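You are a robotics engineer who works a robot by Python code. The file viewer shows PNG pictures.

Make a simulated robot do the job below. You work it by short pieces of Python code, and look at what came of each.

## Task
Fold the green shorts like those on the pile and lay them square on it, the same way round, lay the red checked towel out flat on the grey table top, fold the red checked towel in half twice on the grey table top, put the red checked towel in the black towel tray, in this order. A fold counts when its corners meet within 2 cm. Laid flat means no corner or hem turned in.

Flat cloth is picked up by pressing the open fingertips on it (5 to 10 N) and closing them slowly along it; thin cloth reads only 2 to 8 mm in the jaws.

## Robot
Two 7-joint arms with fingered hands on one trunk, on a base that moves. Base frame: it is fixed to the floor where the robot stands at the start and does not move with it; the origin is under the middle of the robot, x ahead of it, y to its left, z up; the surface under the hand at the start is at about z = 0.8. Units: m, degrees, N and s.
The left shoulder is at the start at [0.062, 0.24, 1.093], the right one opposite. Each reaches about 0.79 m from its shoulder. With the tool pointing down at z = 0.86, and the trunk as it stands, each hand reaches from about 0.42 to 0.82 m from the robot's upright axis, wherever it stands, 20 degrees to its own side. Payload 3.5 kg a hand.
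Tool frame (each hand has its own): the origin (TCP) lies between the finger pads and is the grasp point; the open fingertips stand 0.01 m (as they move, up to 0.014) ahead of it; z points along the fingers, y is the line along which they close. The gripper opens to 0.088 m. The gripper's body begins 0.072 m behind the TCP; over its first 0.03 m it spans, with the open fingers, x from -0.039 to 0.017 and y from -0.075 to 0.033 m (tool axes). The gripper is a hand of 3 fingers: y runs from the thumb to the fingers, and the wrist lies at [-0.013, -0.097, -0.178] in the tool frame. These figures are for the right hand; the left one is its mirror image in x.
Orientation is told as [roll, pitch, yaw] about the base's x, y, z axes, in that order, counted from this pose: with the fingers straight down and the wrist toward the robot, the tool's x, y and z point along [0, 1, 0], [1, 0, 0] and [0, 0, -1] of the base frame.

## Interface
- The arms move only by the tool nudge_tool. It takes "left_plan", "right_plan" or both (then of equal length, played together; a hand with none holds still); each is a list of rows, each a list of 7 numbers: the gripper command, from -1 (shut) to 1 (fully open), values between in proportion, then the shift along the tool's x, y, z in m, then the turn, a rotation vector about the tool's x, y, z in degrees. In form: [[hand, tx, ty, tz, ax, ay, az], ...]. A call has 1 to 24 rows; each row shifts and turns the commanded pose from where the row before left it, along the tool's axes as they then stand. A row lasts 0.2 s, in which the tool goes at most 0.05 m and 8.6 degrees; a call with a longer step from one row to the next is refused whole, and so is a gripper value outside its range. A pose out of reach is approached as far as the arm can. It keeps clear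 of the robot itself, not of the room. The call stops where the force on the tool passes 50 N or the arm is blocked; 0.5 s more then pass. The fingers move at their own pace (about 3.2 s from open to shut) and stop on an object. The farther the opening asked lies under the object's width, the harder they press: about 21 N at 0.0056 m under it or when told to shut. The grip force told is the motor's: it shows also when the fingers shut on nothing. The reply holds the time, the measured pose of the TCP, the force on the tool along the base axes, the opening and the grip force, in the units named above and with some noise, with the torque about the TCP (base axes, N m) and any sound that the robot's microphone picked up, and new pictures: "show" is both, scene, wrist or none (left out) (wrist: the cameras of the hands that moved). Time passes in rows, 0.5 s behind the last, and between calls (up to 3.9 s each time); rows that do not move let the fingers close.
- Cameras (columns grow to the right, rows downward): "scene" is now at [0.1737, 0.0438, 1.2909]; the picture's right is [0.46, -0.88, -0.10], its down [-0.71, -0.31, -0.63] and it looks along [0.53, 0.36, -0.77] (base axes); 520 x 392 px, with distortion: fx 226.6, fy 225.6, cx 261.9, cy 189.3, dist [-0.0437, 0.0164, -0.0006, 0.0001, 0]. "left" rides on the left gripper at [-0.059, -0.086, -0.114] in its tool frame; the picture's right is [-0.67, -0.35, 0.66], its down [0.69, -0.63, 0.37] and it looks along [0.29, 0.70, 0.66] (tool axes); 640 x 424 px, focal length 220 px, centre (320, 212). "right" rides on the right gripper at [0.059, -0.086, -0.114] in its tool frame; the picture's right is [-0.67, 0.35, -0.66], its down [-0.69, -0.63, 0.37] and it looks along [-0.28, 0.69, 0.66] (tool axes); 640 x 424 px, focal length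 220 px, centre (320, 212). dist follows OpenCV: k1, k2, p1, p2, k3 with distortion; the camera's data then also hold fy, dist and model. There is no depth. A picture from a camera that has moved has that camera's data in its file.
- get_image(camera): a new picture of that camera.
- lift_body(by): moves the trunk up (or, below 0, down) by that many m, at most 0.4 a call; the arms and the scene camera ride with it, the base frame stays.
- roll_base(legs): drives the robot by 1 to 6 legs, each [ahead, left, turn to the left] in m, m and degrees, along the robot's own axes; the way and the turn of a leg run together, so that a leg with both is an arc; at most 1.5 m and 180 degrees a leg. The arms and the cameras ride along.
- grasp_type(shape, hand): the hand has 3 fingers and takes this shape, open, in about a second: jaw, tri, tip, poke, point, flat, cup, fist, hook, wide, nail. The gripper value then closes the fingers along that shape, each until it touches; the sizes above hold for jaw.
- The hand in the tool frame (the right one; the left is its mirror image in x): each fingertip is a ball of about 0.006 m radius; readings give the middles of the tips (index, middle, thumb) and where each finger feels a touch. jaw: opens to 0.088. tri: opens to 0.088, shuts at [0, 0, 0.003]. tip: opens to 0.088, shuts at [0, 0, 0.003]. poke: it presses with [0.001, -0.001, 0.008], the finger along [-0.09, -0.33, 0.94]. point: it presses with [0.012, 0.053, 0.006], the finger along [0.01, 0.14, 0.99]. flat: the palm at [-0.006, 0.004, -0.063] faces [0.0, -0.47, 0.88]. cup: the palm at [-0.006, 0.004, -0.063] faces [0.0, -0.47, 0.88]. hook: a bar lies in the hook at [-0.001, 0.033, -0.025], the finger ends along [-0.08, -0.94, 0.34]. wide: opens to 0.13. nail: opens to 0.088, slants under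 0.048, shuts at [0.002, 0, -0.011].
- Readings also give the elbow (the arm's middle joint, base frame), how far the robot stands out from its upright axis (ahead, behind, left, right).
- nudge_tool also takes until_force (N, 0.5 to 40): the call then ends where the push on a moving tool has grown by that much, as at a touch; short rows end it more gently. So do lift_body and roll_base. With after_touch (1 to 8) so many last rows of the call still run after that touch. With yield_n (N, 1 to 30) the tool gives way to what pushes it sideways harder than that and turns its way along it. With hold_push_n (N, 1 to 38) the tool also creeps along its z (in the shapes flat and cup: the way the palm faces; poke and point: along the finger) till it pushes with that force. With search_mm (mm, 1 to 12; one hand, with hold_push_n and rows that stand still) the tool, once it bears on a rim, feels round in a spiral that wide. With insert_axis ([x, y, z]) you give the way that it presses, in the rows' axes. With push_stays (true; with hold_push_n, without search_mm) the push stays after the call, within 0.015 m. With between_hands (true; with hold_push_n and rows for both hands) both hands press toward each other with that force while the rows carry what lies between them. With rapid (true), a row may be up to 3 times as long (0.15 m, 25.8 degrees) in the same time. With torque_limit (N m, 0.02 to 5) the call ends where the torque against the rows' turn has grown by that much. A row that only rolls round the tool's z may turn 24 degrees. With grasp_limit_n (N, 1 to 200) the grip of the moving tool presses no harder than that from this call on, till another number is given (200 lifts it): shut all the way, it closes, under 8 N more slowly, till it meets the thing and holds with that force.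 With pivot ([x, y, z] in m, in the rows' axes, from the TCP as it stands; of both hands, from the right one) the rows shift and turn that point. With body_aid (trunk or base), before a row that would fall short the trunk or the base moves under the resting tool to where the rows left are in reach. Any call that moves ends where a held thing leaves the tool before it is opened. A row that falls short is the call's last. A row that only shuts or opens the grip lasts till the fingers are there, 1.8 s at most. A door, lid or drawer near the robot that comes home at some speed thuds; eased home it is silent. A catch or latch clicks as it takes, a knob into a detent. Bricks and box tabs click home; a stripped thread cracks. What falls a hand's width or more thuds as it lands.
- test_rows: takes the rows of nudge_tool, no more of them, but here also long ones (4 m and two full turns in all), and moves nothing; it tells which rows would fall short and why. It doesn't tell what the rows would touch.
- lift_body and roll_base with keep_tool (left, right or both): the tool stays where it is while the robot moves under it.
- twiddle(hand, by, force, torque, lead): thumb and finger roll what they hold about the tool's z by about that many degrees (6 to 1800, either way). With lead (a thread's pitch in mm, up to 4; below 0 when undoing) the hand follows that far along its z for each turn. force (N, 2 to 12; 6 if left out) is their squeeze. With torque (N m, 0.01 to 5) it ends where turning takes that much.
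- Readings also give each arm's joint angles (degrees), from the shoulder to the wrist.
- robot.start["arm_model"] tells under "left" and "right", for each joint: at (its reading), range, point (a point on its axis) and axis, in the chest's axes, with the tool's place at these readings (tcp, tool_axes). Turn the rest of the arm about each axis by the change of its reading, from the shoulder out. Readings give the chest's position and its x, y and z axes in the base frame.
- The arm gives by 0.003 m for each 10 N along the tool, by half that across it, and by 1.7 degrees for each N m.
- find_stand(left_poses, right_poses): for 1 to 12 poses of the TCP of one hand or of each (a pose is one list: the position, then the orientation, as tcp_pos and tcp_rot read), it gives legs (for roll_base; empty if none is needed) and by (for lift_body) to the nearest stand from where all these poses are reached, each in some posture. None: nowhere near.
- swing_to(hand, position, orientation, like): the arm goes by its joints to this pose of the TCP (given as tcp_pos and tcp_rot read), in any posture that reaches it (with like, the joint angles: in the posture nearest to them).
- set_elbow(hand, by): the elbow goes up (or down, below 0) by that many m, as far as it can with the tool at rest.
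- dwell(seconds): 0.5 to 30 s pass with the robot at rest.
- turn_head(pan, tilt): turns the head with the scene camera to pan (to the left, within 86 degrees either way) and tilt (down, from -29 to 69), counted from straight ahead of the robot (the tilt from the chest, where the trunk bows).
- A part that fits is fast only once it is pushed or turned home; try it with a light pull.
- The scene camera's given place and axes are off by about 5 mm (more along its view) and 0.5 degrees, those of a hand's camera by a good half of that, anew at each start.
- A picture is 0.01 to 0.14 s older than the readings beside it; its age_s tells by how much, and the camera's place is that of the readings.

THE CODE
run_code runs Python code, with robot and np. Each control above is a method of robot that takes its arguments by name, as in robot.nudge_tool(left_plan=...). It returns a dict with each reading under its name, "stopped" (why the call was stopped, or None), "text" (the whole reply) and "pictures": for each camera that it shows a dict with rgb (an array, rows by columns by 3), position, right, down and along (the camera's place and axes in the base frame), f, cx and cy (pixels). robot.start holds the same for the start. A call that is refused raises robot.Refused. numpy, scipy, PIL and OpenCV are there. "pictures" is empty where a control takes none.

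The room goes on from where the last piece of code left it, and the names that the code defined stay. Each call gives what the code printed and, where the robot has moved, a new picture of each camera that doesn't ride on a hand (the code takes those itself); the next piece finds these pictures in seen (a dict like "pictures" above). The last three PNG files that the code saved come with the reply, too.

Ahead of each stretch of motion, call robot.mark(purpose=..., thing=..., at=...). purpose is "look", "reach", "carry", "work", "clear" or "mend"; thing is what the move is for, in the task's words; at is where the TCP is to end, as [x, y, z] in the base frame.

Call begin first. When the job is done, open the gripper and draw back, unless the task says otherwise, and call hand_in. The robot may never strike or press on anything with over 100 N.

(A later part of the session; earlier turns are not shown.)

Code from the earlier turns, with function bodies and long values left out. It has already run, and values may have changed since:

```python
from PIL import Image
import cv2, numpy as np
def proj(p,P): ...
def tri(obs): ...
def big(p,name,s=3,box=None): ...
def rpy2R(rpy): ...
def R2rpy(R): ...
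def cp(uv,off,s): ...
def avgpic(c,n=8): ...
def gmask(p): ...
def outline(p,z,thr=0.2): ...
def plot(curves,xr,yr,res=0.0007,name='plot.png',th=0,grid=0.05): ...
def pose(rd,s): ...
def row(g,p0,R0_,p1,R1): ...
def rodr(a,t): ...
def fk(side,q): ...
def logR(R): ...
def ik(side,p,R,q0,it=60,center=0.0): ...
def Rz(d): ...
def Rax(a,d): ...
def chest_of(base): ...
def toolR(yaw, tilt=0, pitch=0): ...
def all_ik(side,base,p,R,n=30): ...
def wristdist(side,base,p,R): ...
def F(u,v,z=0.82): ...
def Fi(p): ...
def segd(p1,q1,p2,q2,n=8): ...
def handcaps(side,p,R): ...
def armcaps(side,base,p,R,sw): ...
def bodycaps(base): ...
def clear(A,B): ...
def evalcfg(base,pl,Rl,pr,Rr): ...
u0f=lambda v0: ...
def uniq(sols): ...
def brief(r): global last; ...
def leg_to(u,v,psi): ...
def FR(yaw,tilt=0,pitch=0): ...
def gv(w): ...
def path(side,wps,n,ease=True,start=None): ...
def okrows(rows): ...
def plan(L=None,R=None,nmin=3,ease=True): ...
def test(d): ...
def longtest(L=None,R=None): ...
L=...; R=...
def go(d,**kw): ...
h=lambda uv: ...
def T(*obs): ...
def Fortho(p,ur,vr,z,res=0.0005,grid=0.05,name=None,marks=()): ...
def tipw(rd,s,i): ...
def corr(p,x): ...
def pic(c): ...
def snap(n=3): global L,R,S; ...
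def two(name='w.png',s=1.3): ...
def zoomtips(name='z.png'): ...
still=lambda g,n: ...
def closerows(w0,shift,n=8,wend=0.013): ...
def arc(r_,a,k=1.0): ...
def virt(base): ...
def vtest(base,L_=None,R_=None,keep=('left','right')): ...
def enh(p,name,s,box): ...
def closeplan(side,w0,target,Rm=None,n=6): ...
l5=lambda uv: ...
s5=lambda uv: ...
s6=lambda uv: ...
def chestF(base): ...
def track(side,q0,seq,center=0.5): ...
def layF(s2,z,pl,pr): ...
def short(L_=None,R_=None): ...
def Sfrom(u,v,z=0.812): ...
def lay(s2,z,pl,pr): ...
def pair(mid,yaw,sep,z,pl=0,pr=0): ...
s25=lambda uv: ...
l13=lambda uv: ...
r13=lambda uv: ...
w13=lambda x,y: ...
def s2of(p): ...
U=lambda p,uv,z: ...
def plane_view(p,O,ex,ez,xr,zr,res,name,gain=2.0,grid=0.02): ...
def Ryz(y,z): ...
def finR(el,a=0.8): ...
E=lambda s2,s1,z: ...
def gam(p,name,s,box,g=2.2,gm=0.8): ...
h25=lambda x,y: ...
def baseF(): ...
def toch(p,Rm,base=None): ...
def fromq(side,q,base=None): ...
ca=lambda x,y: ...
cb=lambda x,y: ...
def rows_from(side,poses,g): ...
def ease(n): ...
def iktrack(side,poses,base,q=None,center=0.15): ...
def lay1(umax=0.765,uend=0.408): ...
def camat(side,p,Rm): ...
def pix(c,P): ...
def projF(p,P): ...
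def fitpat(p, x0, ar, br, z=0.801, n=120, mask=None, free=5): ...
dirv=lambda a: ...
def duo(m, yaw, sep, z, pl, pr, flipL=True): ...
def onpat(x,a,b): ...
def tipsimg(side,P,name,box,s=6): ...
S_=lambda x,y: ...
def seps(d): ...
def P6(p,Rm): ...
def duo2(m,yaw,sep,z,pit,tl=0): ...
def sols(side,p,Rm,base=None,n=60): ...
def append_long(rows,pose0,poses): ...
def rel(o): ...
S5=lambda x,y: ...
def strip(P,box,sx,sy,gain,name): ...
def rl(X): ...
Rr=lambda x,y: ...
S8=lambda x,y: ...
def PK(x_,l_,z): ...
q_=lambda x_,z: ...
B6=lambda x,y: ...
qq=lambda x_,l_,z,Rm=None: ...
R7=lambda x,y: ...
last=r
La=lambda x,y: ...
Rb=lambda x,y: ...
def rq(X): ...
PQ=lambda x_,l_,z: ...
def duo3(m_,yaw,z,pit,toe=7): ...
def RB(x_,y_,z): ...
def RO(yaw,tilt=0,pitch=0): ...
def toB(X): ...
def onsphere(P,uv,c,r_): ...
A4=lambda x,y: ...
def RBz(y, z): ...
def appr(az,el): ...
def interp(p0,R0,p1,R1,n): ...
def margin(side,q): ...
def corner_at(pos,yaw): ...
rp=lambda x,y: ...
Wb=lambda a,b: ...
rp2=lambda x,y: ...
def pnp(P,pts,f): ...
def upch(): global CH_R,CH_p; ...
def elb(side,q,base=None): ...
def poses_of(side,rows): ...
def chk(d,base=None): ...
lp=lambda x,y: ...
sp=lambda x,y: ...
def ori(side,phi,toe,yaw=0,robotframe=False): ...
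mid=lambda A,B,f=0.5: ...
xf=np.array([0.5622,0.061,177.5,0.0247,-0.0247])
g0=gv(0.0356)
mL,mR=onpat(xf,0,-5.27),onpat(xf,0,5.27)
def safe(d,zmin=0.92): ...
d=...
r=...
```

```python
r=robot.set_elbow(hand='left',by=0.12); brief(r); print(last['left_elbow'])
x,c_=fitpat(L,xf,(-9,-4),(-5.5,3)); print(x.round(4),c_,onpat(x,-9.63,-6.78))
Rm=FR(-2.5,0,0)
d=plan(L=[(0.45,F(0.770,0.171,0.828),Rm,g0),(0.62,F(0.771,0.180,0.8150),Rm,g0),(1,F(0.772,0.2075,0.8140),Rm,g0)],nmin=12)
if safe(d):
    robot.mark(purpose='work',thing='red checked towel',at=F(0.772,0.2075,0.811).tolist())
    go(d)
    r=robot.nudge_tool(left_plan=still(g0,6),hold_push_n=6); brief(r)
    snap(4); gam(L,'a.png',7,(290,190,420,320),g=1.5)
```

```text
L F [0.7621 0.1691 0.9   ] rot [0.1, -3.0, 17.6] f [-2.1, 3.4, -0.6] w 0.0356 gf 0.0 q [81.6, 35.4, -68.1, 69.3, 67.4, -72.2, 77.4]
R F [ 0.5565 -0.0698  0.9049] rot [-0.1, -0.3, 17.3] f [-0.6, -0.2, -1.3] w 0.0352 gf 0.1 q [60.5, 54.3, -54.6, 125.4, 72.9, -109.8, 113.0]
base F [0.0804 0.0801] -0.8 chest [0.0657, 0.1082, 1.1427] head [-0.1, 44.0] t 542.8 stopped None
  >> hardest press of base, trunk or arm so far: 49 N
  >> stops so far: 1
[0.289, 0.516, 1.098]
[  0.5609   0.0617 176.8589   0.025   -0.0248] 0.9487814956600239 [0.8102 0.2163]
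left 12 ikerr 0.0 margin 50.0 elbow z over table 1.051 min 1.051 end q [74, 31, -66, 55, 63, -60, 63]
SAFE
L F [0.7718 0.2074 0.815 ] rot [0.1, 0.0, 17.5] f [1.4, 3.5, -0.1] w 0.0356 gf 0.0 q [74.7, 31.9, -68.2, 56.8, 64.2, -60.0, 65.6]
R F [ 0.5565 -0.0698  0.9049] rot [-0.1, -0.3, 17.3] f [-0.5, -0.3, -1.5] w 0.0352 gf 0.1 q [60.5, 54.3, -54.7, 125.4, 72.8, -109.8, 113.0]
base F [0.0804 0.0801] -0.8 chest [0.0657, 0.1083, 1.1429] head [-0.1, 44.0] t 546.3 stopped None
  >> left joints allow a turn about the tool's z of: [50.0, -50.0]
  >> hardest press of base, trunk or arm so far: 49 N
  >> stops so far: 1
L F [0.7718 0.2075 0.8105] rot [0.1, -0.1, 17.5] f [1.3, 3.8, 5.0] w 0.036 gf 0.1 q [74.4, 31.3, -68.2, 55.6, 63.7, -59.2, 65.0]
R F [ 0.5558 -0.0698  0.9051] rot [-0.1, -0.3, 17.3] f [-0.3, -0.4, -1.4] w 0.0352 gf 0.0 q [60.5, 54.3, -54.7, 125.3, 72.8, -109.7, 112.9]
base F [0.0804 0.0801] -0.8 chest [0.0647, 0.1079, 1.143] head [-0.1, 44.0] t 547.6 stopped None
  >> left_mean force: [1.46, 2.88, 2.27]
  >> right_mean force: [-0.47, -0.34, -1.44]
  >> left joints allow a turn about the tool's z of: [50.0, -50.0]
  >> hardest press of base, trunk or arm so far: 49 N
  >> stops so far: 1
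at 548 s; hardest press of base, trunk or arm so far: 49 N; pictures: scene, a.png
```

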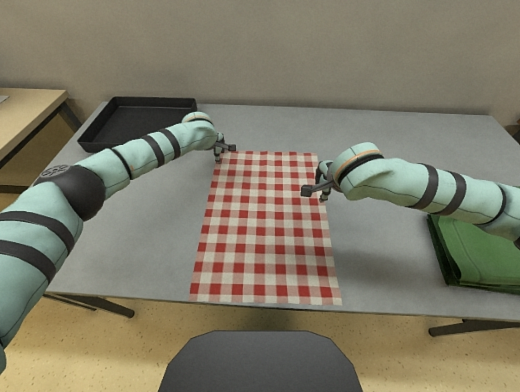

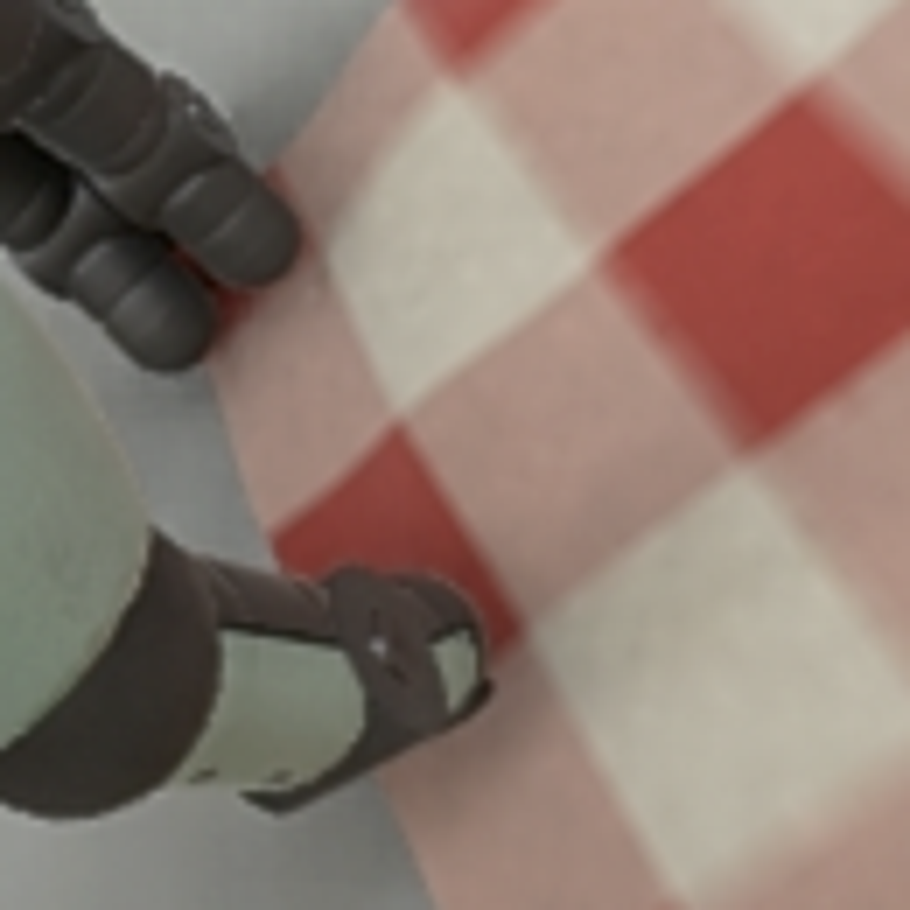

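```python
d=plan(L=[(0.25,F(0.762,0.208,0.845),Rm,g0),(0.6,F(0.68,0.20,0.885),Rm,g0),(1,F(mL[0],mL[1],0.885),Rm,g0)],R=[(1,F(mR[0],mR[1],0.885),Rm,g0)],nmin=10)
if safe(d):
    robot.mark(purpose='reach',thing='red checked towel',at=F(mL[0],mL[1],0.811).tolist())
    go(d); print(last['left_elbow'],last['right_elbow'])
    snap(8); big(S,'s.png',4,(130,110,400,320)); two('w.png',1.3); gam(L,'a.png',12,(330,130,410,190),g=1.5)
```

```text
left 10 ikerr 0.0 margin 23.0 elbow z over table 1.059 min 1.059 end q [69, 53, -67, 121, 68, -98, 111]
right 10 ikerr 0.0 margin 19.0 elbow z over table 1.052 min 1.052 end q [61, 54, -59, 123, 69, -105, 112]
SAFE
L F [0.5678 0.1917 0.883 ] rot [0.1, 0.0, 17.5] f [-0.5, 2.2, -0.4] w 0.036 gf 0.1 q [69.9, 53.6, -69.0, 120.8, 67.7, -97.5, 112.6]
R F [ 0.5563 -0.0679  0.8855] rot [-0.1, 0.3, 17.3] f [-0.2, -1.0, -1.6] w 0.0352 gf 0.0 q [58.3, 52.9, -55.9, 123.6, 69.2, -107.6, 111.6]
base F [0.0804 0.0801] -0.8 chest [0.0646, 0.1082, 1.1442] head [-0.1, 44.0] t 550.8 stopped None
  >> left joints allow a turn about the tool's z of: [180.0, -40.0]
  >> right joints allow a turn about the tool's z of: [40.0, -180.0]
  >> hardest press of base, trunk or arm so far: 49 N
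  >> stops so far: 1
[0.209, 0.593, 1.085] [0.459, -0.202, 1.044]
at 551 s; hardest press of base, trunk or arm so far: 49 N; pictures: scene, s.png, w.png, a.png
```

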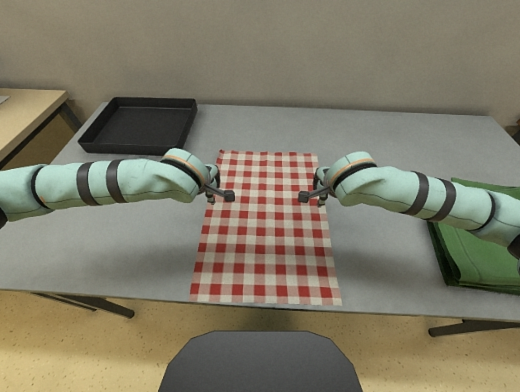

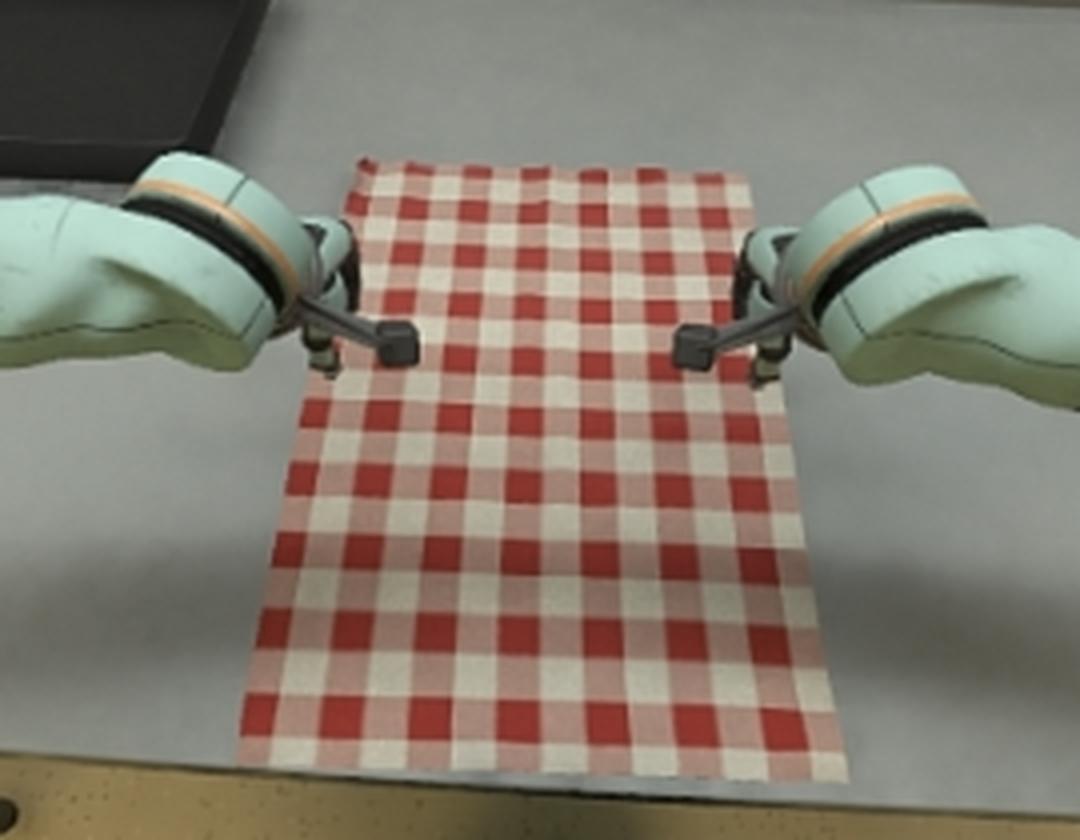

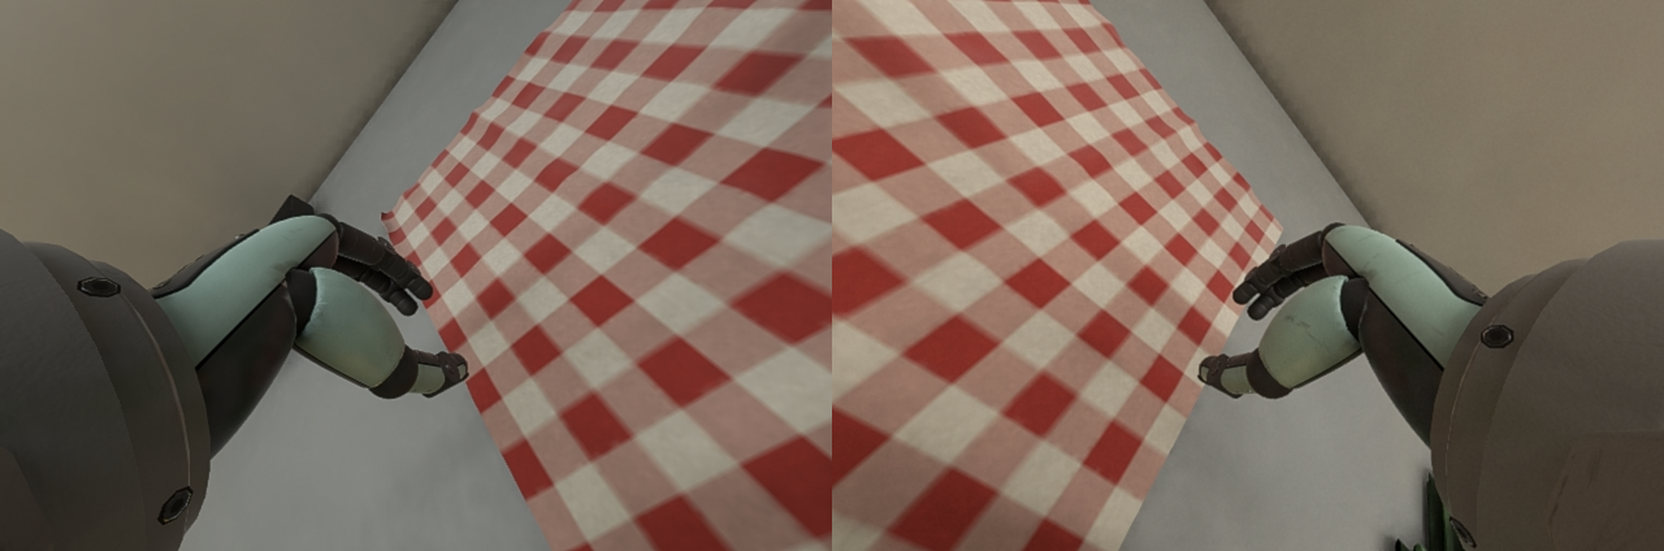

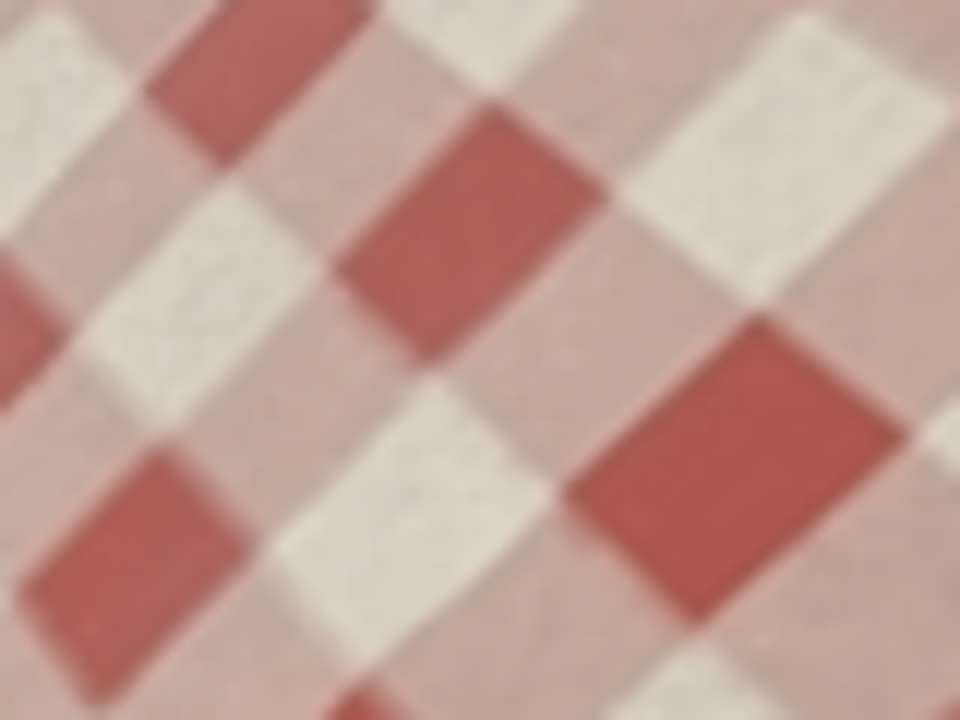

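```python
gam(L,'a.png',16,(275,145,335,195),g=1.5); gam(S,'b.png',16,(205,140,255,175),g=1.4)
X,e=T((L,(293.6,163.7)),(S,(220.6,149.3))); print(X,e)
for P_,ar,br in ((S,(-3,3),(-4,4)),(L,(-2.5,1.5),(-6.3,-1)),(R,(-2.5,1.5),(1,6.3))):
    x,c_=fitpat(P_,xf,ar,br,free=3); print(x.round(4),round(c_,3),'mid',onpat(x,0,-5.27).round(4),onpat(x,0,5.27).round(4), onpat(x,-9.63,-6.78).round(4))
```

```text
[0.7985 0.2065 0.8152] [0.0011, 0.0011]
[  0.562    0.0613 177.2935   0.0247  -0.0247] 0.945 mid [0.5681 0.1913] [ 0.5558 -0.0687] [0.8075 0.2173]
[  0.5632   0.06   177.4055   0.0247  -0.0247] 0.951 mid [0.5691 0.19  ] [ 0.5573 -0.0701] [0.8084 0.2165]
[  0.5601   0.0609 177.6874   0.0247  -0.0247] 0.955 mid [0.5654 0.191 ] [ 0.5549 -0.0692] [0.8046 0.2186]
at 551 s; hardest press of base, trunk or arm so far: 49 N; pictures: a.png, b.png
```

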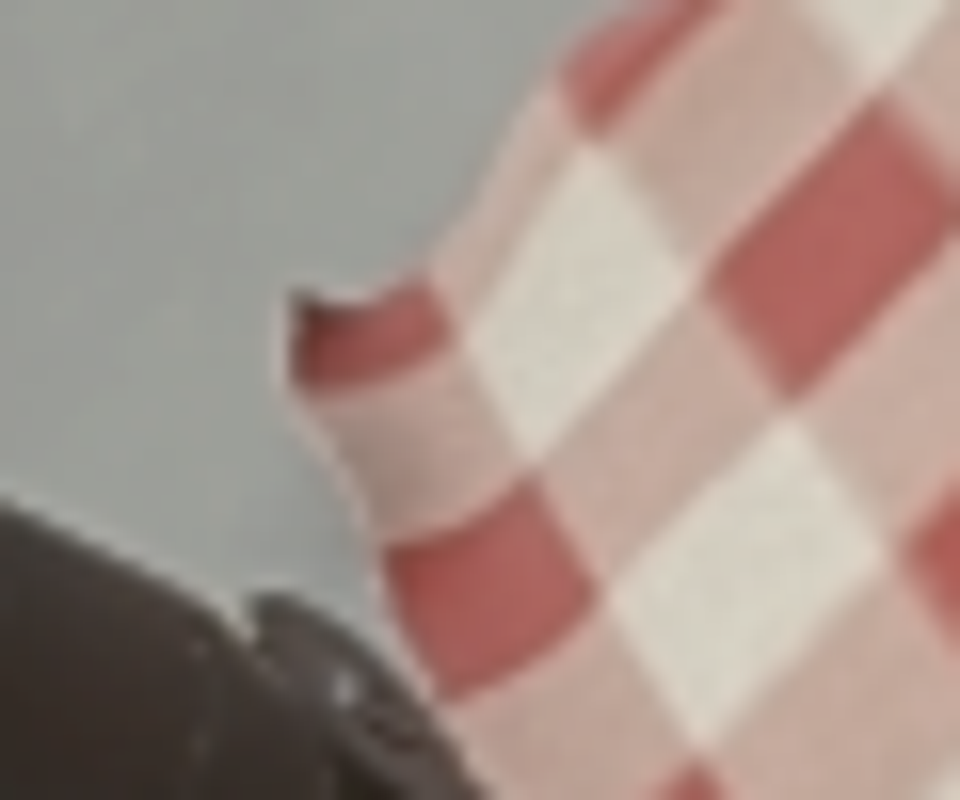

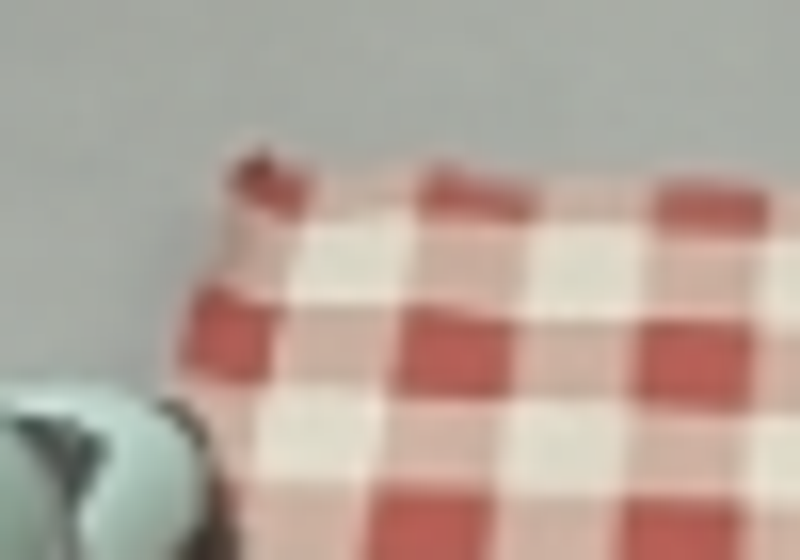

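```python
pL,RL=pose(last,'left')
def camfrom(P,p0,R0_,p,Rm):
    q=dict(P); M=Rm@R0_.T; q['position']=p+M@(np.array(P['position'])-p0)
    for k in ('right','down','along'): q[k]=M@np.array(P[k])
    return q
def rotof(rpy): return pose({'left_tcp_pos':[0,0,0],'left_tcp_rot':rpy},'left')[1]
c1=camfrom(L,pL,RL,F(0.7623,0.1692,0.9546),rotof([0.4,-3.0,17.7])); c2=camfrom(L,pL,RL,F(0.7615,0.1694,0.9016),rotof([0.3,-2.9,17.6]))
print('before',T((c1,(377.5,277.5)),(c2,(352,267.3))), 'cross(9,6)',T((c1,(385.2,283)),(c2,(360.3,272.7))), 'edge(9,6.78)',T((c1,(372.5,287)),(c2,(347.5,274))))
print('before with now-ray?',T((c1,(377.5,277.5)),(L,(293.2,162.7))),T((c2,(352,267.3)),(L,(293.2,162.7))))
print('now',T((L,(293.2,162.7)),(S,(220.7,148.8))), 'R cam:',proj(R,F(0.7985,0.2065,0.815)))
print('cross now',T((L,(303.6,165.5)),(S,(223.4,153.2))))
```

```text
before (array([0.8003, 0.2001, 0.8108]), [0.0002, 0.0002]) cross(9,6) (array([0.7903, 0.1965, 0.8075]), [0.0001, 0.0001]) edge(9,6.78) (array([0.7937, 0.2086, 0.8157]), [0.002, 0.002])
before with now-ray? (array([0.7979, 0.2013, 0.8164]), [0.0031, 0.0031]) (array([0.7976, 0.2015, 0.8161]), [0.0031, 0.0031])
now (array([0.8   , 0.206 , 0.8161]), [0.0013, 0.0013]) R cam: [192.2529 -13.5072]
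cross now (array([0.7939, 0.1985, 0.8013]), [0.001, 0.001])
at 551 s; hardest press of base, trunk or arm so far: 49 N; pictures: none, as the robot has not moved
```

```python
Rm=FR(-2.5,0,0)
d=plan(L=[(0.45,F(0.735,0.172,0.85),Rm,g0),(0.62,F(0.757,0.178,0.818),Rm,g0),(0.74,F(0.764,0.186,0.8140),Rm,g0),(1,F(0.7815,0.2065,0.8132),Rm,g0)],nmin=16)
if safe(d):
    robot.mark(purpose='work',thing='red checked towel',at=F(0.7815,0.2065,0.8105).tolist())
    go(d)
    r=robot.nudge_tool(left_plan=still(g0,20),hold_push_n=8); brief(r)
    snap(4); gam(L,'a.png',7,(270,180,400,310),g=1.5); gam(S,'b.png',12,(195,125,255,185),g=1.4)
```

```text
left 16 ikerr 0.0 margin 28.0 elbow z over table 1.049 min 1.049 end q [74, 28, -63, 50, 63, -59, 59]
SAFE
L F [0.7823 0.2064 0.8122] rot [0.1, 0.0, 17.1] f [0.2, 0.4, -1.0] w 0.036 gf 0.1 q [75.1, 29.1, -66.6, 50.8, 64.7, -58.2, 60.6]
R F [ 0.5567 -0.0686  0.8858] rot [-0.1, 0.3, 17.3] f [-0.7, -0.3, -1.3] w 0.0352 gf 0.0 q [58.5, 53.1, -55.7, 123.9, 69.5, -107.8, 111.7]
base F [0.0804 0.0801] -0.8 chest [0.0657, 0.1082, 1.143] head [-0.1, 44.0] t 554.5 stopped None
  >> left joints allow a turn about the tool's z of: [40.0, -40.0]
  >> hardest press of base, trunk or arm so far: 49 N
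  >> stops so far: 1
L F [0.7815 0.2052 0.8104] rot [-0.1, -0.3, 17.1] f [-2.0, -1.3, 7.9] w 0.0368 gf 0.0 q [74.8, 28.7, -66.5, 50.3, 64.2, -57.3, 60.4]
R F [ 0.556  -0.0688  0.8862] rot [-0.1, 0.3, 17.3] f [-0.3, -0.7, -1.6] w 0.0352 gf 0.0 q [58.5, 53.0, -55.7, 123.6, 69.5, -107.6, 111.5]
base F [0.0804 0.0801] -0.8 chest [0.0639, 0.1074, 1.1431] head [-0.1, 44.0] t 558.9 stopped None
  >> left_mean force: [-1.44, 0.26, 7.32]
  >> right_mean force: [-0.31, -0.64, -1.57]
  >> left joints allow a turn about the tool's z of: [40.0, -40.0]
  >> hardest press of base, trunk or arm so far: 49 N
  >> stops so far: 1
at 559 s; hardest press of base, trunk or arm so far: 49 N; pictures: scene, a.png, b.png
```

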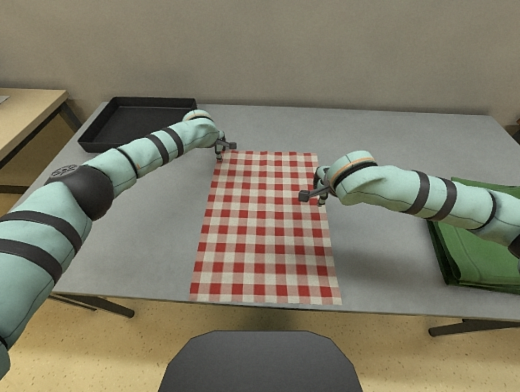

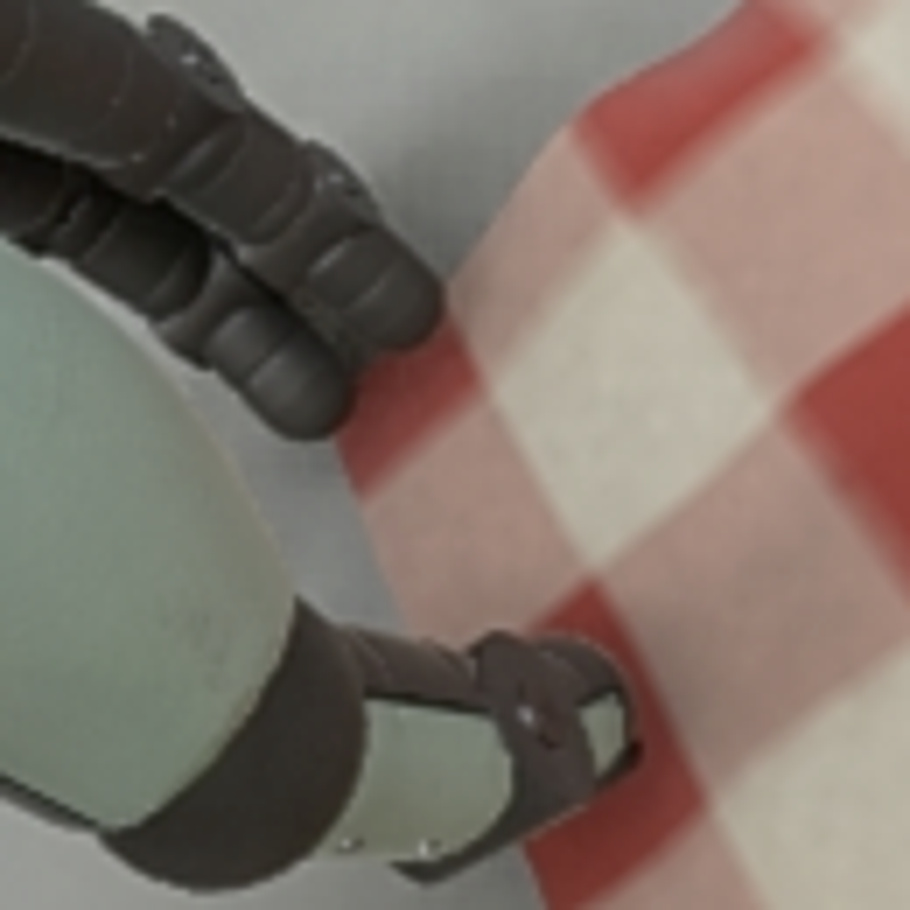

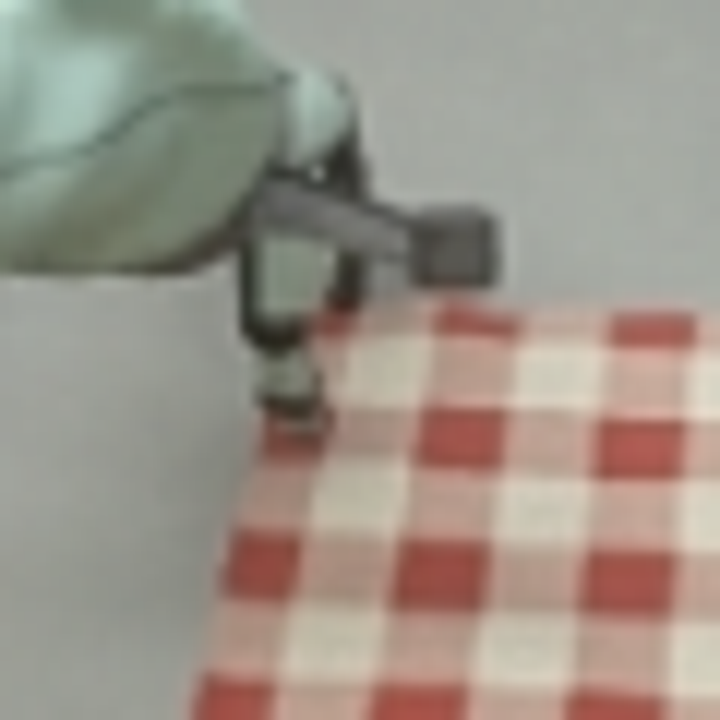

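```python
mL=np.array([0.5685,0.1905]); mR=np.array([0.5553,-0.069])
d=plan(L=[(0.25,F(0.772,0.206,0.845),Rm,g0),(0.6,F(0.68,0.20,0.882),Rm,g0),(1,F(mL[0],mL[1],0.88),Rm,g0)],nmin=10)
if safe(d):
    robot.mark(purpose='reach',thing='red checked towel',at=F(mL[0],mL[1],0.811).tolist())
    go(d); print(last['left_elbow'],last['right_elbow'])
    snap(8); gam(L,'a.png',16,(275,140,335,190),g=1.5); gam(S,'b.png',16,(205,140,255,175),g=1.4)
```

```text
left 10 ikerr 0.0 margin 24.0 elbow z over table 1.056 min 1.056 end q [67, 53, -66, 120, 67, -98, 111]
SAFE
L F [0.5683 0.1905 0.8765] rot [0.0, 0.4, 17.6] f [-0.1, 2.4, -1.0] w 0.0356 gf 0.1 q [68.3, 52.6, -67.8, 120.1, 67.3, -98.1, 111.9]
R F [ 0.5569 -0.0683  0.8858] rot [-0.1, 0.3, 17.3] f [-0.9, -0.6, -2.3] w 0.0352 gf 0.0 q [58.6, 53.1, -55.7, 123.7, 69.5, -107.7, 111.6]
base F [0.0804 0.0801] -0.8 chest [0.0651, 0.1084, 1.1429] head [-0.1, 44.0] t 561.5 stopped None
  >> left joints allow a turn about the tool's z of: [310.0, -40.0]
  >> hardest press of base, trunk or arm so far: 49 N
  >> stops so far: 1
[0.208, 0.591, 1.075] [0.459, -0.202, 1.044]
at 562 s; hardest press of base, trunk or arm so far: 49 N; pictures: scene, a.png, b.png
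```

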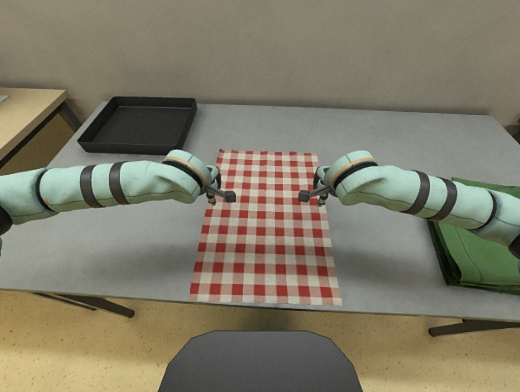

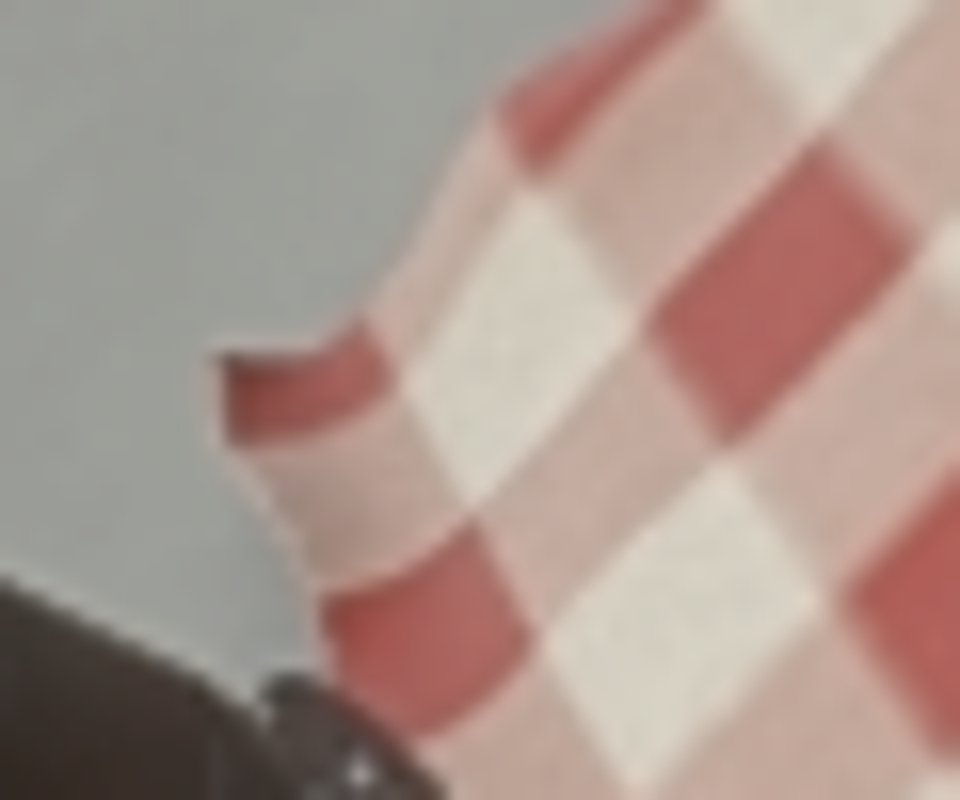

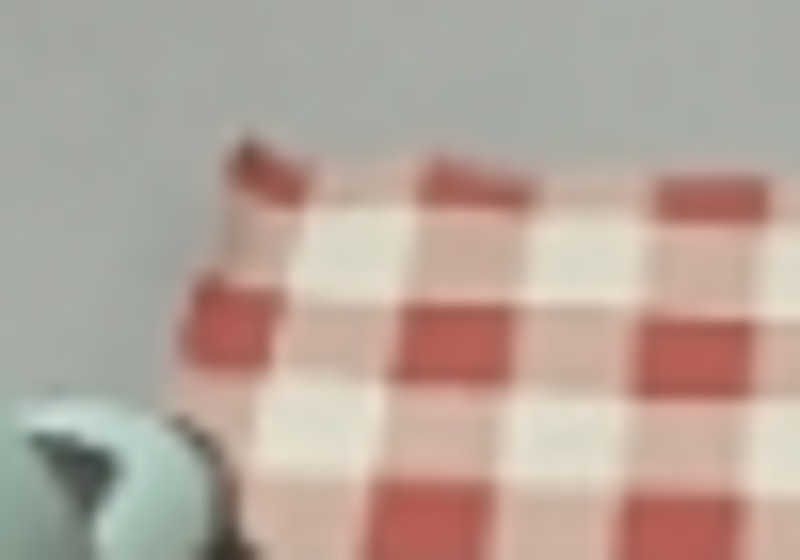

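```python
print('tip',T((L,(287.9,161.6)),(S,(219.9,147.9))),'edge(9,6.78)',T((L,(288.8,167.5)),(S,(218.7,150.5))),'hem(9.63,6)',T((L,(297.2,159.6)),(S,(224.0,149.8))),'cross',T((L,(299.5,163.4)),(S,(223.2,152.4))))
for P_,ar,br in ((S,(-3,3),(-4,4)),(L,(-2.5,1.5),(-6.3,-1)),(R,(-2.5,1.5),(1,6.3))):
    x,c_=fitpat(P_,xf,ar,br,free=3); print(x.round(4),round(c_,3),'mid',onpat(x,0,-5.27).round(4),onpat(x,0,5.27).round(4), onpat(x,-9.63,-6.78).round(4))
```

```text
tip (array([0.8028, 0.2091, 0.8152]), [0.001, 0.001]) edge(9,6.78) (array([0.792 , 0.2131, 0.8133]), [0.0002, 0.0002]) hem(9.63,6) (array([0.8082, 0.1981, 0.8012]), [0.0005, 0.0005]) cross (array([0.7965, 0.1993, 0.8002]), [0.001, 0.001])
[  0.562    0.0612 177.2522   0.0247  -0.0247] 0.943 mid [0.5683 0.1912] [ 0.5558 -0.0688] [0.8076 0.2171]
[  0.5632   0.0603 177.4063   0.0247  -0.0247] 0.952 mid [0.5691 0.1903] [ 0.5573 -0.0698] [0.8084 0.2168]
[  0.5604   0.0611 177.6574   0.0247  -0.0247] 0.955 mid [0.5657 0.1911] [ 0.5551 -0.069 ] [0.8049 0.2187]
at 562 s; hardest press of base, trunk or arm so far: 49 N; pictures: none, as the robot has not moved
```

```python
def seqchk(seq,base=None,q0=None,verbose=True):
    base=base or baseF(); res={}
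    for i,s in enumerate(('left','right')):
        q=np.array(last[s+'_joint angles']) if q0 is None else q0[i]; prev=fromq(s,q,base); out=[]
        for W in seq:
            tr=iktrack(s,interp(*prev,*W[i],6),base,q=q,center=0.05); q=tr[-1][0]; prev=W[i]
            out.append('%s e%.3f m%d el%.2f'%(q.astype(int).tolist(),max(t[1] for t in tr),min(margin(s,t[0]) for t in tr),min(elb(s,t[0],base)[2] for t in tr)))
        res[s]=q
        if verbose: print(s); print('\n'.join('   '+o for o in out))
    return res['left'],res['right']
for psi1,c1 in ((45,(0.53,0.02)),(38,(0.52,0.03))):
    c1=np.array(c1); dv=dirv(psi1); c2=c1+0.119*dv
    seq=[duo2((0.562,0.061),-2.5,0.26,0.811,0),duo2((0.60,0.08),10,0.26,1.05,15),duo2(c1+0.28*dv,psi1,0.26,1.05,25),duo2(c1+0.12*dv,psi1,0.26,0.92,35),duo2(c1,psi1,0.26,0.828,42),duo2(c1+0.03*dv,psi1-30,0.24,0.92,20),duo2(c2,psi1-90,0.183,0.88,0),duo2(c2,psi1-90,0.183,0.812,0),duo2(c2,psi1-90,0.183,0.98,10),duo2((0.66,0.08),0,0.183,0.98,25),duo2((0.45,0.08),0,0.183,0.83,42)]
    print(psi1,c1,short([w[0] for w in seq],[w[1] for w in seq])); seqchk(seq)
```

```text
45 [0.53 0.02] ["left hand : row 5 (row 5: the arm would meet the robot's body; short by 0.018 m and 1.0 degrees", "right hand : row 7, 9, 10 (row 7: the arm would meet the robot's body; short by 0.006 m and 3.0 degrees"]
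left
   [59, 49, -69, 114, 54, -91, 108] e0.000 m25 el1.03
   [87, 59, -61, 129, 89, -126, 137] e0.000 m15 el1.04
   [109, 60, -96, 114, 98, -132, 169] e0.000 m3 el1.18
   [164, -22, -146, 115, 125, -48, 171] e0.143 m1 el1.30
   [169, -22, -132, 101, 147, -66, 171] e0.158 m1 el1.30
   [85, 40, -88, 131, 86, -148, 171] e0.149 m1 el1.11
   [84, 50, -82, 84, 93, -45, 24] e0.000 m15 el1.09
   [75, 45, -79, 78, 86, -42, 20] e0.000 m60 el1.08
   [83, 58, -69, 94, 92, -49, 27] e0.000 m50 el1.09
   [76, 50, -66, 115, 49, -98, 114] e0.000 m29 el1.10
   [32, 39, -83, 131, -13, -118, 128] e0.000 m11 el0.91
right
   [51, 49, -60, 117, 54, -98, 106] e0.000 m21 el1.00
   [74, 56, -46, 120, 74, -99, 92] e0.000 m22 el1.02
   [93, 14, -40, 31, 92, -48, -11] e0.000 m29 el1.10
   [53, 41, -43, 89, 67, -28, 6] e0.000 m45 el0.99
   [42, 59, -61, 98, 67, 11, -11] e0.000 m46 el0.98
   [26, 25, -15, 128, 43, -95, 49] e0.000 m16 el0.88
   [35, -22, -19, 99, 8, -146, 112] e0.006 m1 el0.86
   [30, -17, -24, 93, 5, -134, 113] e0.000 m1 el0.88
   [45, -22, -19, 102, 7, -161, 114] e0.036 m1 el0.88
   [48, 18, -26, 112, 30, -106, 74] e0.000 m3 el0.91
   [9, 30, -61, 129, -35, -86, 98] e0.000 m13 el0.86
38 [0.52 0.03] ["right hand : row 7, 8, 9, 10 (row 7: the arm would meet the robot's body; short by 0.019 m and 10.0 degrees"]
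left
   [59, 49, -69, 114, 54, -91, 108] e0.000 m25 el1.03
   [87, 59, -61, 129, 89, -126, 137] e0.000 m15 el1.04
   [97, 60, -81, 112, 86, -130, 154] e0.000 m17 el1.18
   [163, -22, -146, 120, 104, -44, 171] e0.171 m1 el1.21
   [169, -22, -130, 110, 133, -56, 171] e0.150 m1 el1.30
   [63, 42, -68, 134, 64, -143, 149] e0.190 m1 el0.97
   [82, 47, -77, 79, 101, -48, 9] e0.000 m14 el1.06
   [73, 41, -73, 72, 95, -46, 4] e0.000 m64 el1.07
   [80, 54, -63, 89, 101, -53, 13] e0.000 m55 el1.08
   [73, 49, -63, 115, 48, -99, 112] e0.000 m29 el1.09
   [30, 39, -82, 131, -15, -116, 127] e0.000 m11 el0.91
right
   [51, 49, -60, 117, 54, -98, 106] e0.000 m21 el1.00
   [74, 56, -46, 120, 74, -99, 92] e0.000 m22 el1.02
   [89, 20, -45, 44, 80, -47, 9] e0.000 m33 el1.10
   [50, 42, -42, 97, 45, -33, 31] e0.000 m47 el0.98
   [22, 48, -35, 106, 28, -9, 22] e0.000 m38 el0.93
   [25, 23, -19, 132, 36, -103, 61] e0.000 m12 el0.88
   [36, -22, -19, 96, 11, -154, 125] e0.022 m1 el0.86
   [30, -21, -23, 90, 3, -138, 121] e0.016 m1 el0.89
   [46, -22, -18, 99, 4, -163, 122] e0.066 m1 el0.89
   [47, 17, -26, 112, 29, -106, 73] e0.017 m1 el0.91
   [8, 29, -61, 129, -36, -86, 97] e0.000 m13 el0.86
at 562 s; hardest press of base, trunk or arm so far: 49 N; pictures: scene
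```

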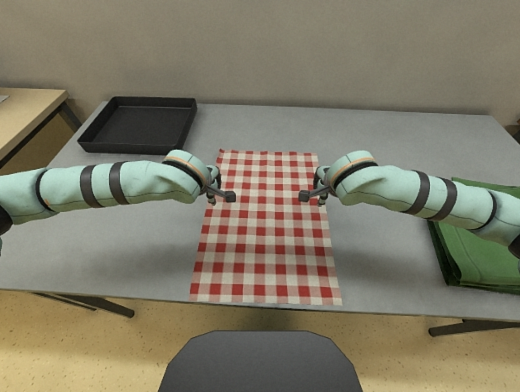

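```python
c1=np.array([0.487,0.0]); psi1=42; dv=dirv(psi1)
for pl in (25,38):
    seq=[((F(0.5685,0.19,0.875),FR(-92,0,0)),pose(last,'right')),duo((0.562,0.061),-2.5,0.26,0.84,0,0),duo((0.562,0.061),-2.5,0.26,0.811,0,0),duo((0.57,0.07),3,0.26,1.0,0,5),duo(c1+0.282*dv,psi1,0.26,1.05,0,25),duo(c1+0.13*dv,psi1,0.26,0.93,pl*0.6,32),duo(c1,psi1,0.26,0.828,pl,38),duo(c1-0.026*dv,psi1,0.26,0.83,pl,38)]
    print(pl,short([w[0] for w in seq],[w[1] for w in seq])); seqchk(seq)
```

```text
25 ['every row is in reach']
left
   [69, 56, -64, 95, 124, -67, -30] e0.000 m24 el1.08
   [79, 29, -71, 59, 156, -136, -84] e0.000 m8 el1.06
   [78, 27, -74, 55, 152, -131, -90] e0.000 m9 el1.06
   [105, 42, -89, 69, 163, -136, -76] e0.145 m1 el1.08
   [93, 54, -65, 60, 163, -142, -45] e0.152 m1 el1.19
   [78, 52, -63, 107, 136, -102, -36] e0.054 m1 el1.12
   [76, 33, -79, 116, 105, -92, -12] e0.000 m27 el1.06
   [78, 29, -81, 117, 103, -90, -8] e0.000 m27 el1.06
right
   [60, 53, -58, 123, 69, -107, 112] e0.000 m20 el1.04
   [55, 51, -60, 120, 60, -101, 109] e0.000 m21 el1.02
   [51, 49, -60, 117, 54, -97, 107] e0.000 m25 el1.00
   [72, 57, -51, 125, 83, -110, 107] e0.000 m19 el1.01
   [83, 27, -44, 62, 78, -52, 15] e0.000 m26 el1.09
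   [48, 46, -40, 102, 57, -37, 24] e0.000 m42 el0.99
   [22, 58, -39, 109, 47, -6, 9] e0.000 m35 el0.97
   [18, 62, -38, 112, 47, -3, 9] e0.000 m32 el0.98
38 ["left hand : row 7 (row 7: the arm would meet the robot's body; short by 0.031 m and 3.0 degrees"]
left
   [69, 56, -64, 95, 124, -67, -30] e0.000 m24 el1.08
   [79, 29, -71, 59, 156, -136, -84] e0.000 m8 el1.06
   [78, 27, -74, 55, 152, -131, -90] e0.000 m9 el1.06
   [105, 42, -89, 69, 163, -136, -76] e0.145 m1 el1.08
   [93, 54, -65, 60, 163, -142, -45] e0.152 m1 el1.19
   [80, 51, -65, 111, 130, -103, -30] e0.044 m1 el1.12
   [83, 27, -87, 117, 101, -98, 2] e0.000 m26 el1.08
   [86, 23, -89, 117, 101, -96, 6] e0.000 m27 el1.08
right
   [60, 53, -58, 123, 69, -107, 112] e0.000 m20 el1.04
   [55, 51, -60, 120, 60, -101, 109] e0.000 m21 el1.02
   [51, 49, -60, 117, 54, -97, 107] e0.000 m25 el1.00
   [72, 57, -51, 125, 83, -110, 107] e0.000 m19 el1.01
   [83, 27, -44, 62, 78, -52, 15] e0.000 m26 el1.09
   [48, 46, -40, 102, 57, -37, 24] e0.000 m42 el0.99
   [22, 58, -39, 109, 47, -6, 9] e0.000 m35 el0.97
   [18, 62, -38, 112, 47, -3, 9] e0.000 m32 el0.98
at 562 s; hardest press of base, trunk or arm so far: 49 N; pictures: scene
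```

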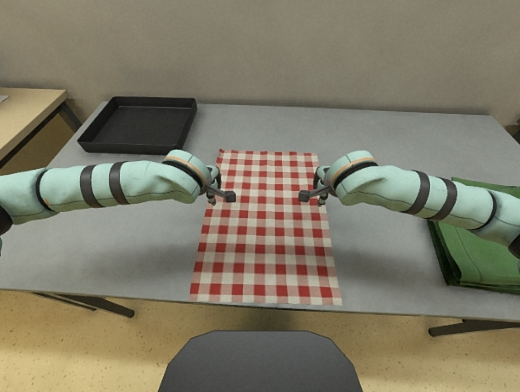

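```python
def duoR(m,yaw,sep,z,pl,pr): return duo(m,yaw,sep,z,pl,pr,flipL=False)
c1=np.array([0.43,0.09]); c2=c1+[0.119,0]; c3=np.array([0.50,0.20]); dv=dirv(-42)
seq=[duo2((0.562,0.061),-2.5,0.26,0.811,0),duo2((0.58,0.07),-1,0.26,1.0,10),duo2(c1+[0.282,0],0,0.26,1.05,25),duo2(c1+[0.12,0],0,0.26,0.91,35),duo2(c1,0,0.26,0.828,42),duo2(c1-[0.026,0],0,0.26,0.83,42),
 ((F(0.52,0.20,0.89),FR(-35,0,22)),(F(0.44,-0.02,0.89),FR(35,0,25))),duoR(c2,-90,0.183,0.87,0,0),duoR(c2,-90,0.183,0.812,0,0),duoR(c2+[0.02,0],-80,0.183,0.95,5,0),duoR(c3+0.212*dv,-42,0.183,0.98,25,0),duoR(c3+0.1*dv,-42,0.183,0.89,32,14),duoR(c3,-42,0.183,0.83,38,25)]
print(short([w[0] for w in seq],[w[1] for w in seq])); seqchk(seq)
```

```text
['right hand : row 7, 8 (row 7: joint 4 at its end (1 is at the shoulder); short by 0.048 m and 25.0 degrees']
left
   [59, 49, -69, 114, 54, -91, 108] e0.000 m25 el1.03
   [76, 58, -58, 127, 77, -109, 116] e0.000 m17 el1.04
   [77, 55, -55, 106, 56, -89, 96] e0.000 m20 el1.12
   [44, 53, -62, 136, 16, -106, 117] e0.000 m8 el0.99
   [16, 47, -73, 136, -28, -101, 119] e0.000 m5 el0.92
   [5, 45, -68, 138, -38, -94, 112] e0.000 m6 el0.91
   [41, 68, -53, 135, 30, -54, 73] e0.004 m1 el0.92
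   [83, 36, -76, 68, 130, -63, -35] e0.000 m16 el1.07
   [72, 29, -63, 61, 118, -68, -37] e0.000 m36 el1.04
   [76, 38, -52, 74, 118, -75, -16] e0.000 m46 el1.05
   [66, 44, -47, 90, 69, -47, 28] e0.000 m52 el1.05
   [39, 55, -40, 108, 51, -28, 25] e0.000 m36 el1.00
   [17, 63, -37, 112, 40, -3, 15] e0.000 m32 el0.99
right
   [51, 49, -60, 117, 54, -98, 106] e0.000 m21 el1.00
   [70, 55, -51, 127, 78, -115, 115] e0.000 m17 el1.01
   [76, 47, -51, 103, 54, -93, 94] e0.000 m20 el1.10
   [44, 45, -61, 134, 16, -108, 114] e0.000 m10 el0.97
   [18, 42, -74, 134, -27, -103, 116] e0.000 m8 el0.90
   [8, 39, -70, 136, -37, -95, 108] e0.000 m8 el0.89
   [15, 48, -37, 143, 28, -69, 56] e0.047 m1 el0.90
   [63, 39, -60, 114, 93, -72, 10] e0.010 m1 el0.93
   [56, 36, -63, 109, 87, -68, 3] e0.000 m30 el0.98
   [73, 43, -56, 110, 116, -79, -2] e0.000 m32 el1.00
   [85, 35, -55, 63, 159, -126, -45] e0.000 m5 el1.08
   [77, 30, -62, 90, 127, -105, -34] e0.000 m11 el1.07
   [78, 18, -75, 96, 108, -97, -18] e0.000 m40 el1.05
at 562 s; hardest press of base, trunk or arm so far: 49 N; pictures: scene
```

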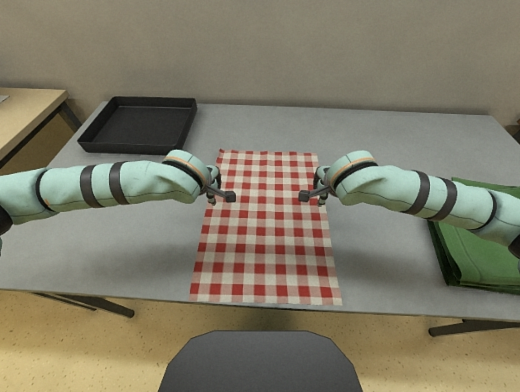

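```python
sh=0.004*dirv(-2.6); mL=np.array([0.5685,0.1905])+sh; mR=np.array([0.5555,-0.069])+sh; Rm=FR(-2.7,0,0)
d=plan(L=[(1,F(*mL,0.8145),Rm,g0)],R=[(1,F(*mR,0.8145),Rm,g0)],nmin=6)
if safe(d):
    robot.mark(purpose='reach',thing='red checked towel',at=F(*mL,0.811).tolist())
    go(d)
    r=robot.nudge_tool(left_plan=still(g0,6),right_plan=still(g0,6),hold_push_n=6); brief(r)
    print([l for l in r['text'].split('\n') if 'finger' in l])
    snap(4); a_=tipsimg('left',L,None,(290,190,400,320),s=6); b_=tipsimg('right',R,None,(240,190,350,320),s=6); Image.fromarray(np.hstack([a_,b_])).save('a.png')
    for P_,ar,br in ((L,(-2.5,1.5),(-6.3,-1)),(R,(-2.5,1.5),(1,6.3))):
        x,c_=fitpat(P_,xf,ar,br,free=3); print(x.round(4),round(c_,3),'mid',onpat(x,0,-5.27).round(4),onpat(x,0,5.27).round(4))
```

```text
left 6 ikerr 0.0 margin 25.0 elbow z over table 1.031 min 1.031 end q [60, 49, -69, 113, 55, -91, 107]
right 6 ikerr 0.0 margin 22.0 elbow z over table 1.0 min 1.0 end q [51, 49, -60, 117, 54, -98, 106]
SAFE
L F [0.5731 0.1904 0.8142] rot [0.1, 0.0, 17.2] f [1.3, 0.2, -1.2] w 0.0356 gf 0.1 q [62.8, 49.2, -71.7, 114.0, 55.5, -90.2, 108.9]
R F [ 0.5596 -0.069   0.8143] rot [0.4, 0.0, 17.3] f [-0.4, -1.3, -0.7] w 0.0352 gf 0.1 q [51.2, 49.6, -59.5, 117.5, 54.3, -97.1, 106.6]
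base F [0.0804 0.0801] -0.8 chest [0.0651, 0.1084, 1.1426] head [-0.1, 44.0] t 563.1 stopped None
  >> left joints allow a turn about the tool's z of: [50.0, -50.0]
  >> right joints allow a turn about the tool's z of: [40.0, -300.0]
  >> hardest press of base, trunk or arm so far: 49 N
  >> stops so far: 1
L F [0.5722 0.1903 0.8102] rot [0.0, -0.2, 17.1] f [-0.1, 1.1, 5.6] w 0.0364 gf 0.1 q [62.2, 49.0, -71.9, 113.5, 54.3, -89.4, 108.6]
R F [ 0.5593 -0.0689  0.8106] rot [0.4, -0.1, 17.3] f [1.2, -1.2, 8.0] w 0.036 gf 0.1 q [50.8, 49.3, -59.7, 116.8, 53.5, -96.3, 106.1]
base F [0.0804 0.0801] -0.8 chest [0.0635, 0.1078, 1.1428] head [-0.1, 44.0] t 564.8 stopped None
  >> left_mean force: [0.5, 1.02, 4.18]
  >> right_mean force: [0.75, -1.12, 4.48]
  >> left joints allow a turn about the tool's z of: [50.0, -50.0]
  >> right joints allow a turn about the tool's z of: [50.0, -300.0]
  >> hardest press of base, trunk or arm so far: 49 N
  >> stops so far: 1
['left_fingertips: [[-0.0054, 0.0243, 0.0032], [0.0098, 0.0242, 0.0034], [-0.0001, -0.0239, 0.0017]]', 'right_fingertips: [[0.0053, 0.0243, 0.0033], [-0.0089, 0.0243, 0.0026], [-0.0001, -0.0239, 0.0024]]']
[  0.5636   0.0605 177.9478   0.0247  -0.0247] 0.895 mid [0.5682 0.1906] [ 0.5589 -0.0696]
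[  0.5608   0.0616 177.3525   0.0247  -0.0247] 0.784 mid [0.5668 0.1916] [ 0.5547 -0.0685]
at 565 s; hardest press of base, trunk or arm so far: 49 N; pictures: scene, a.png
```

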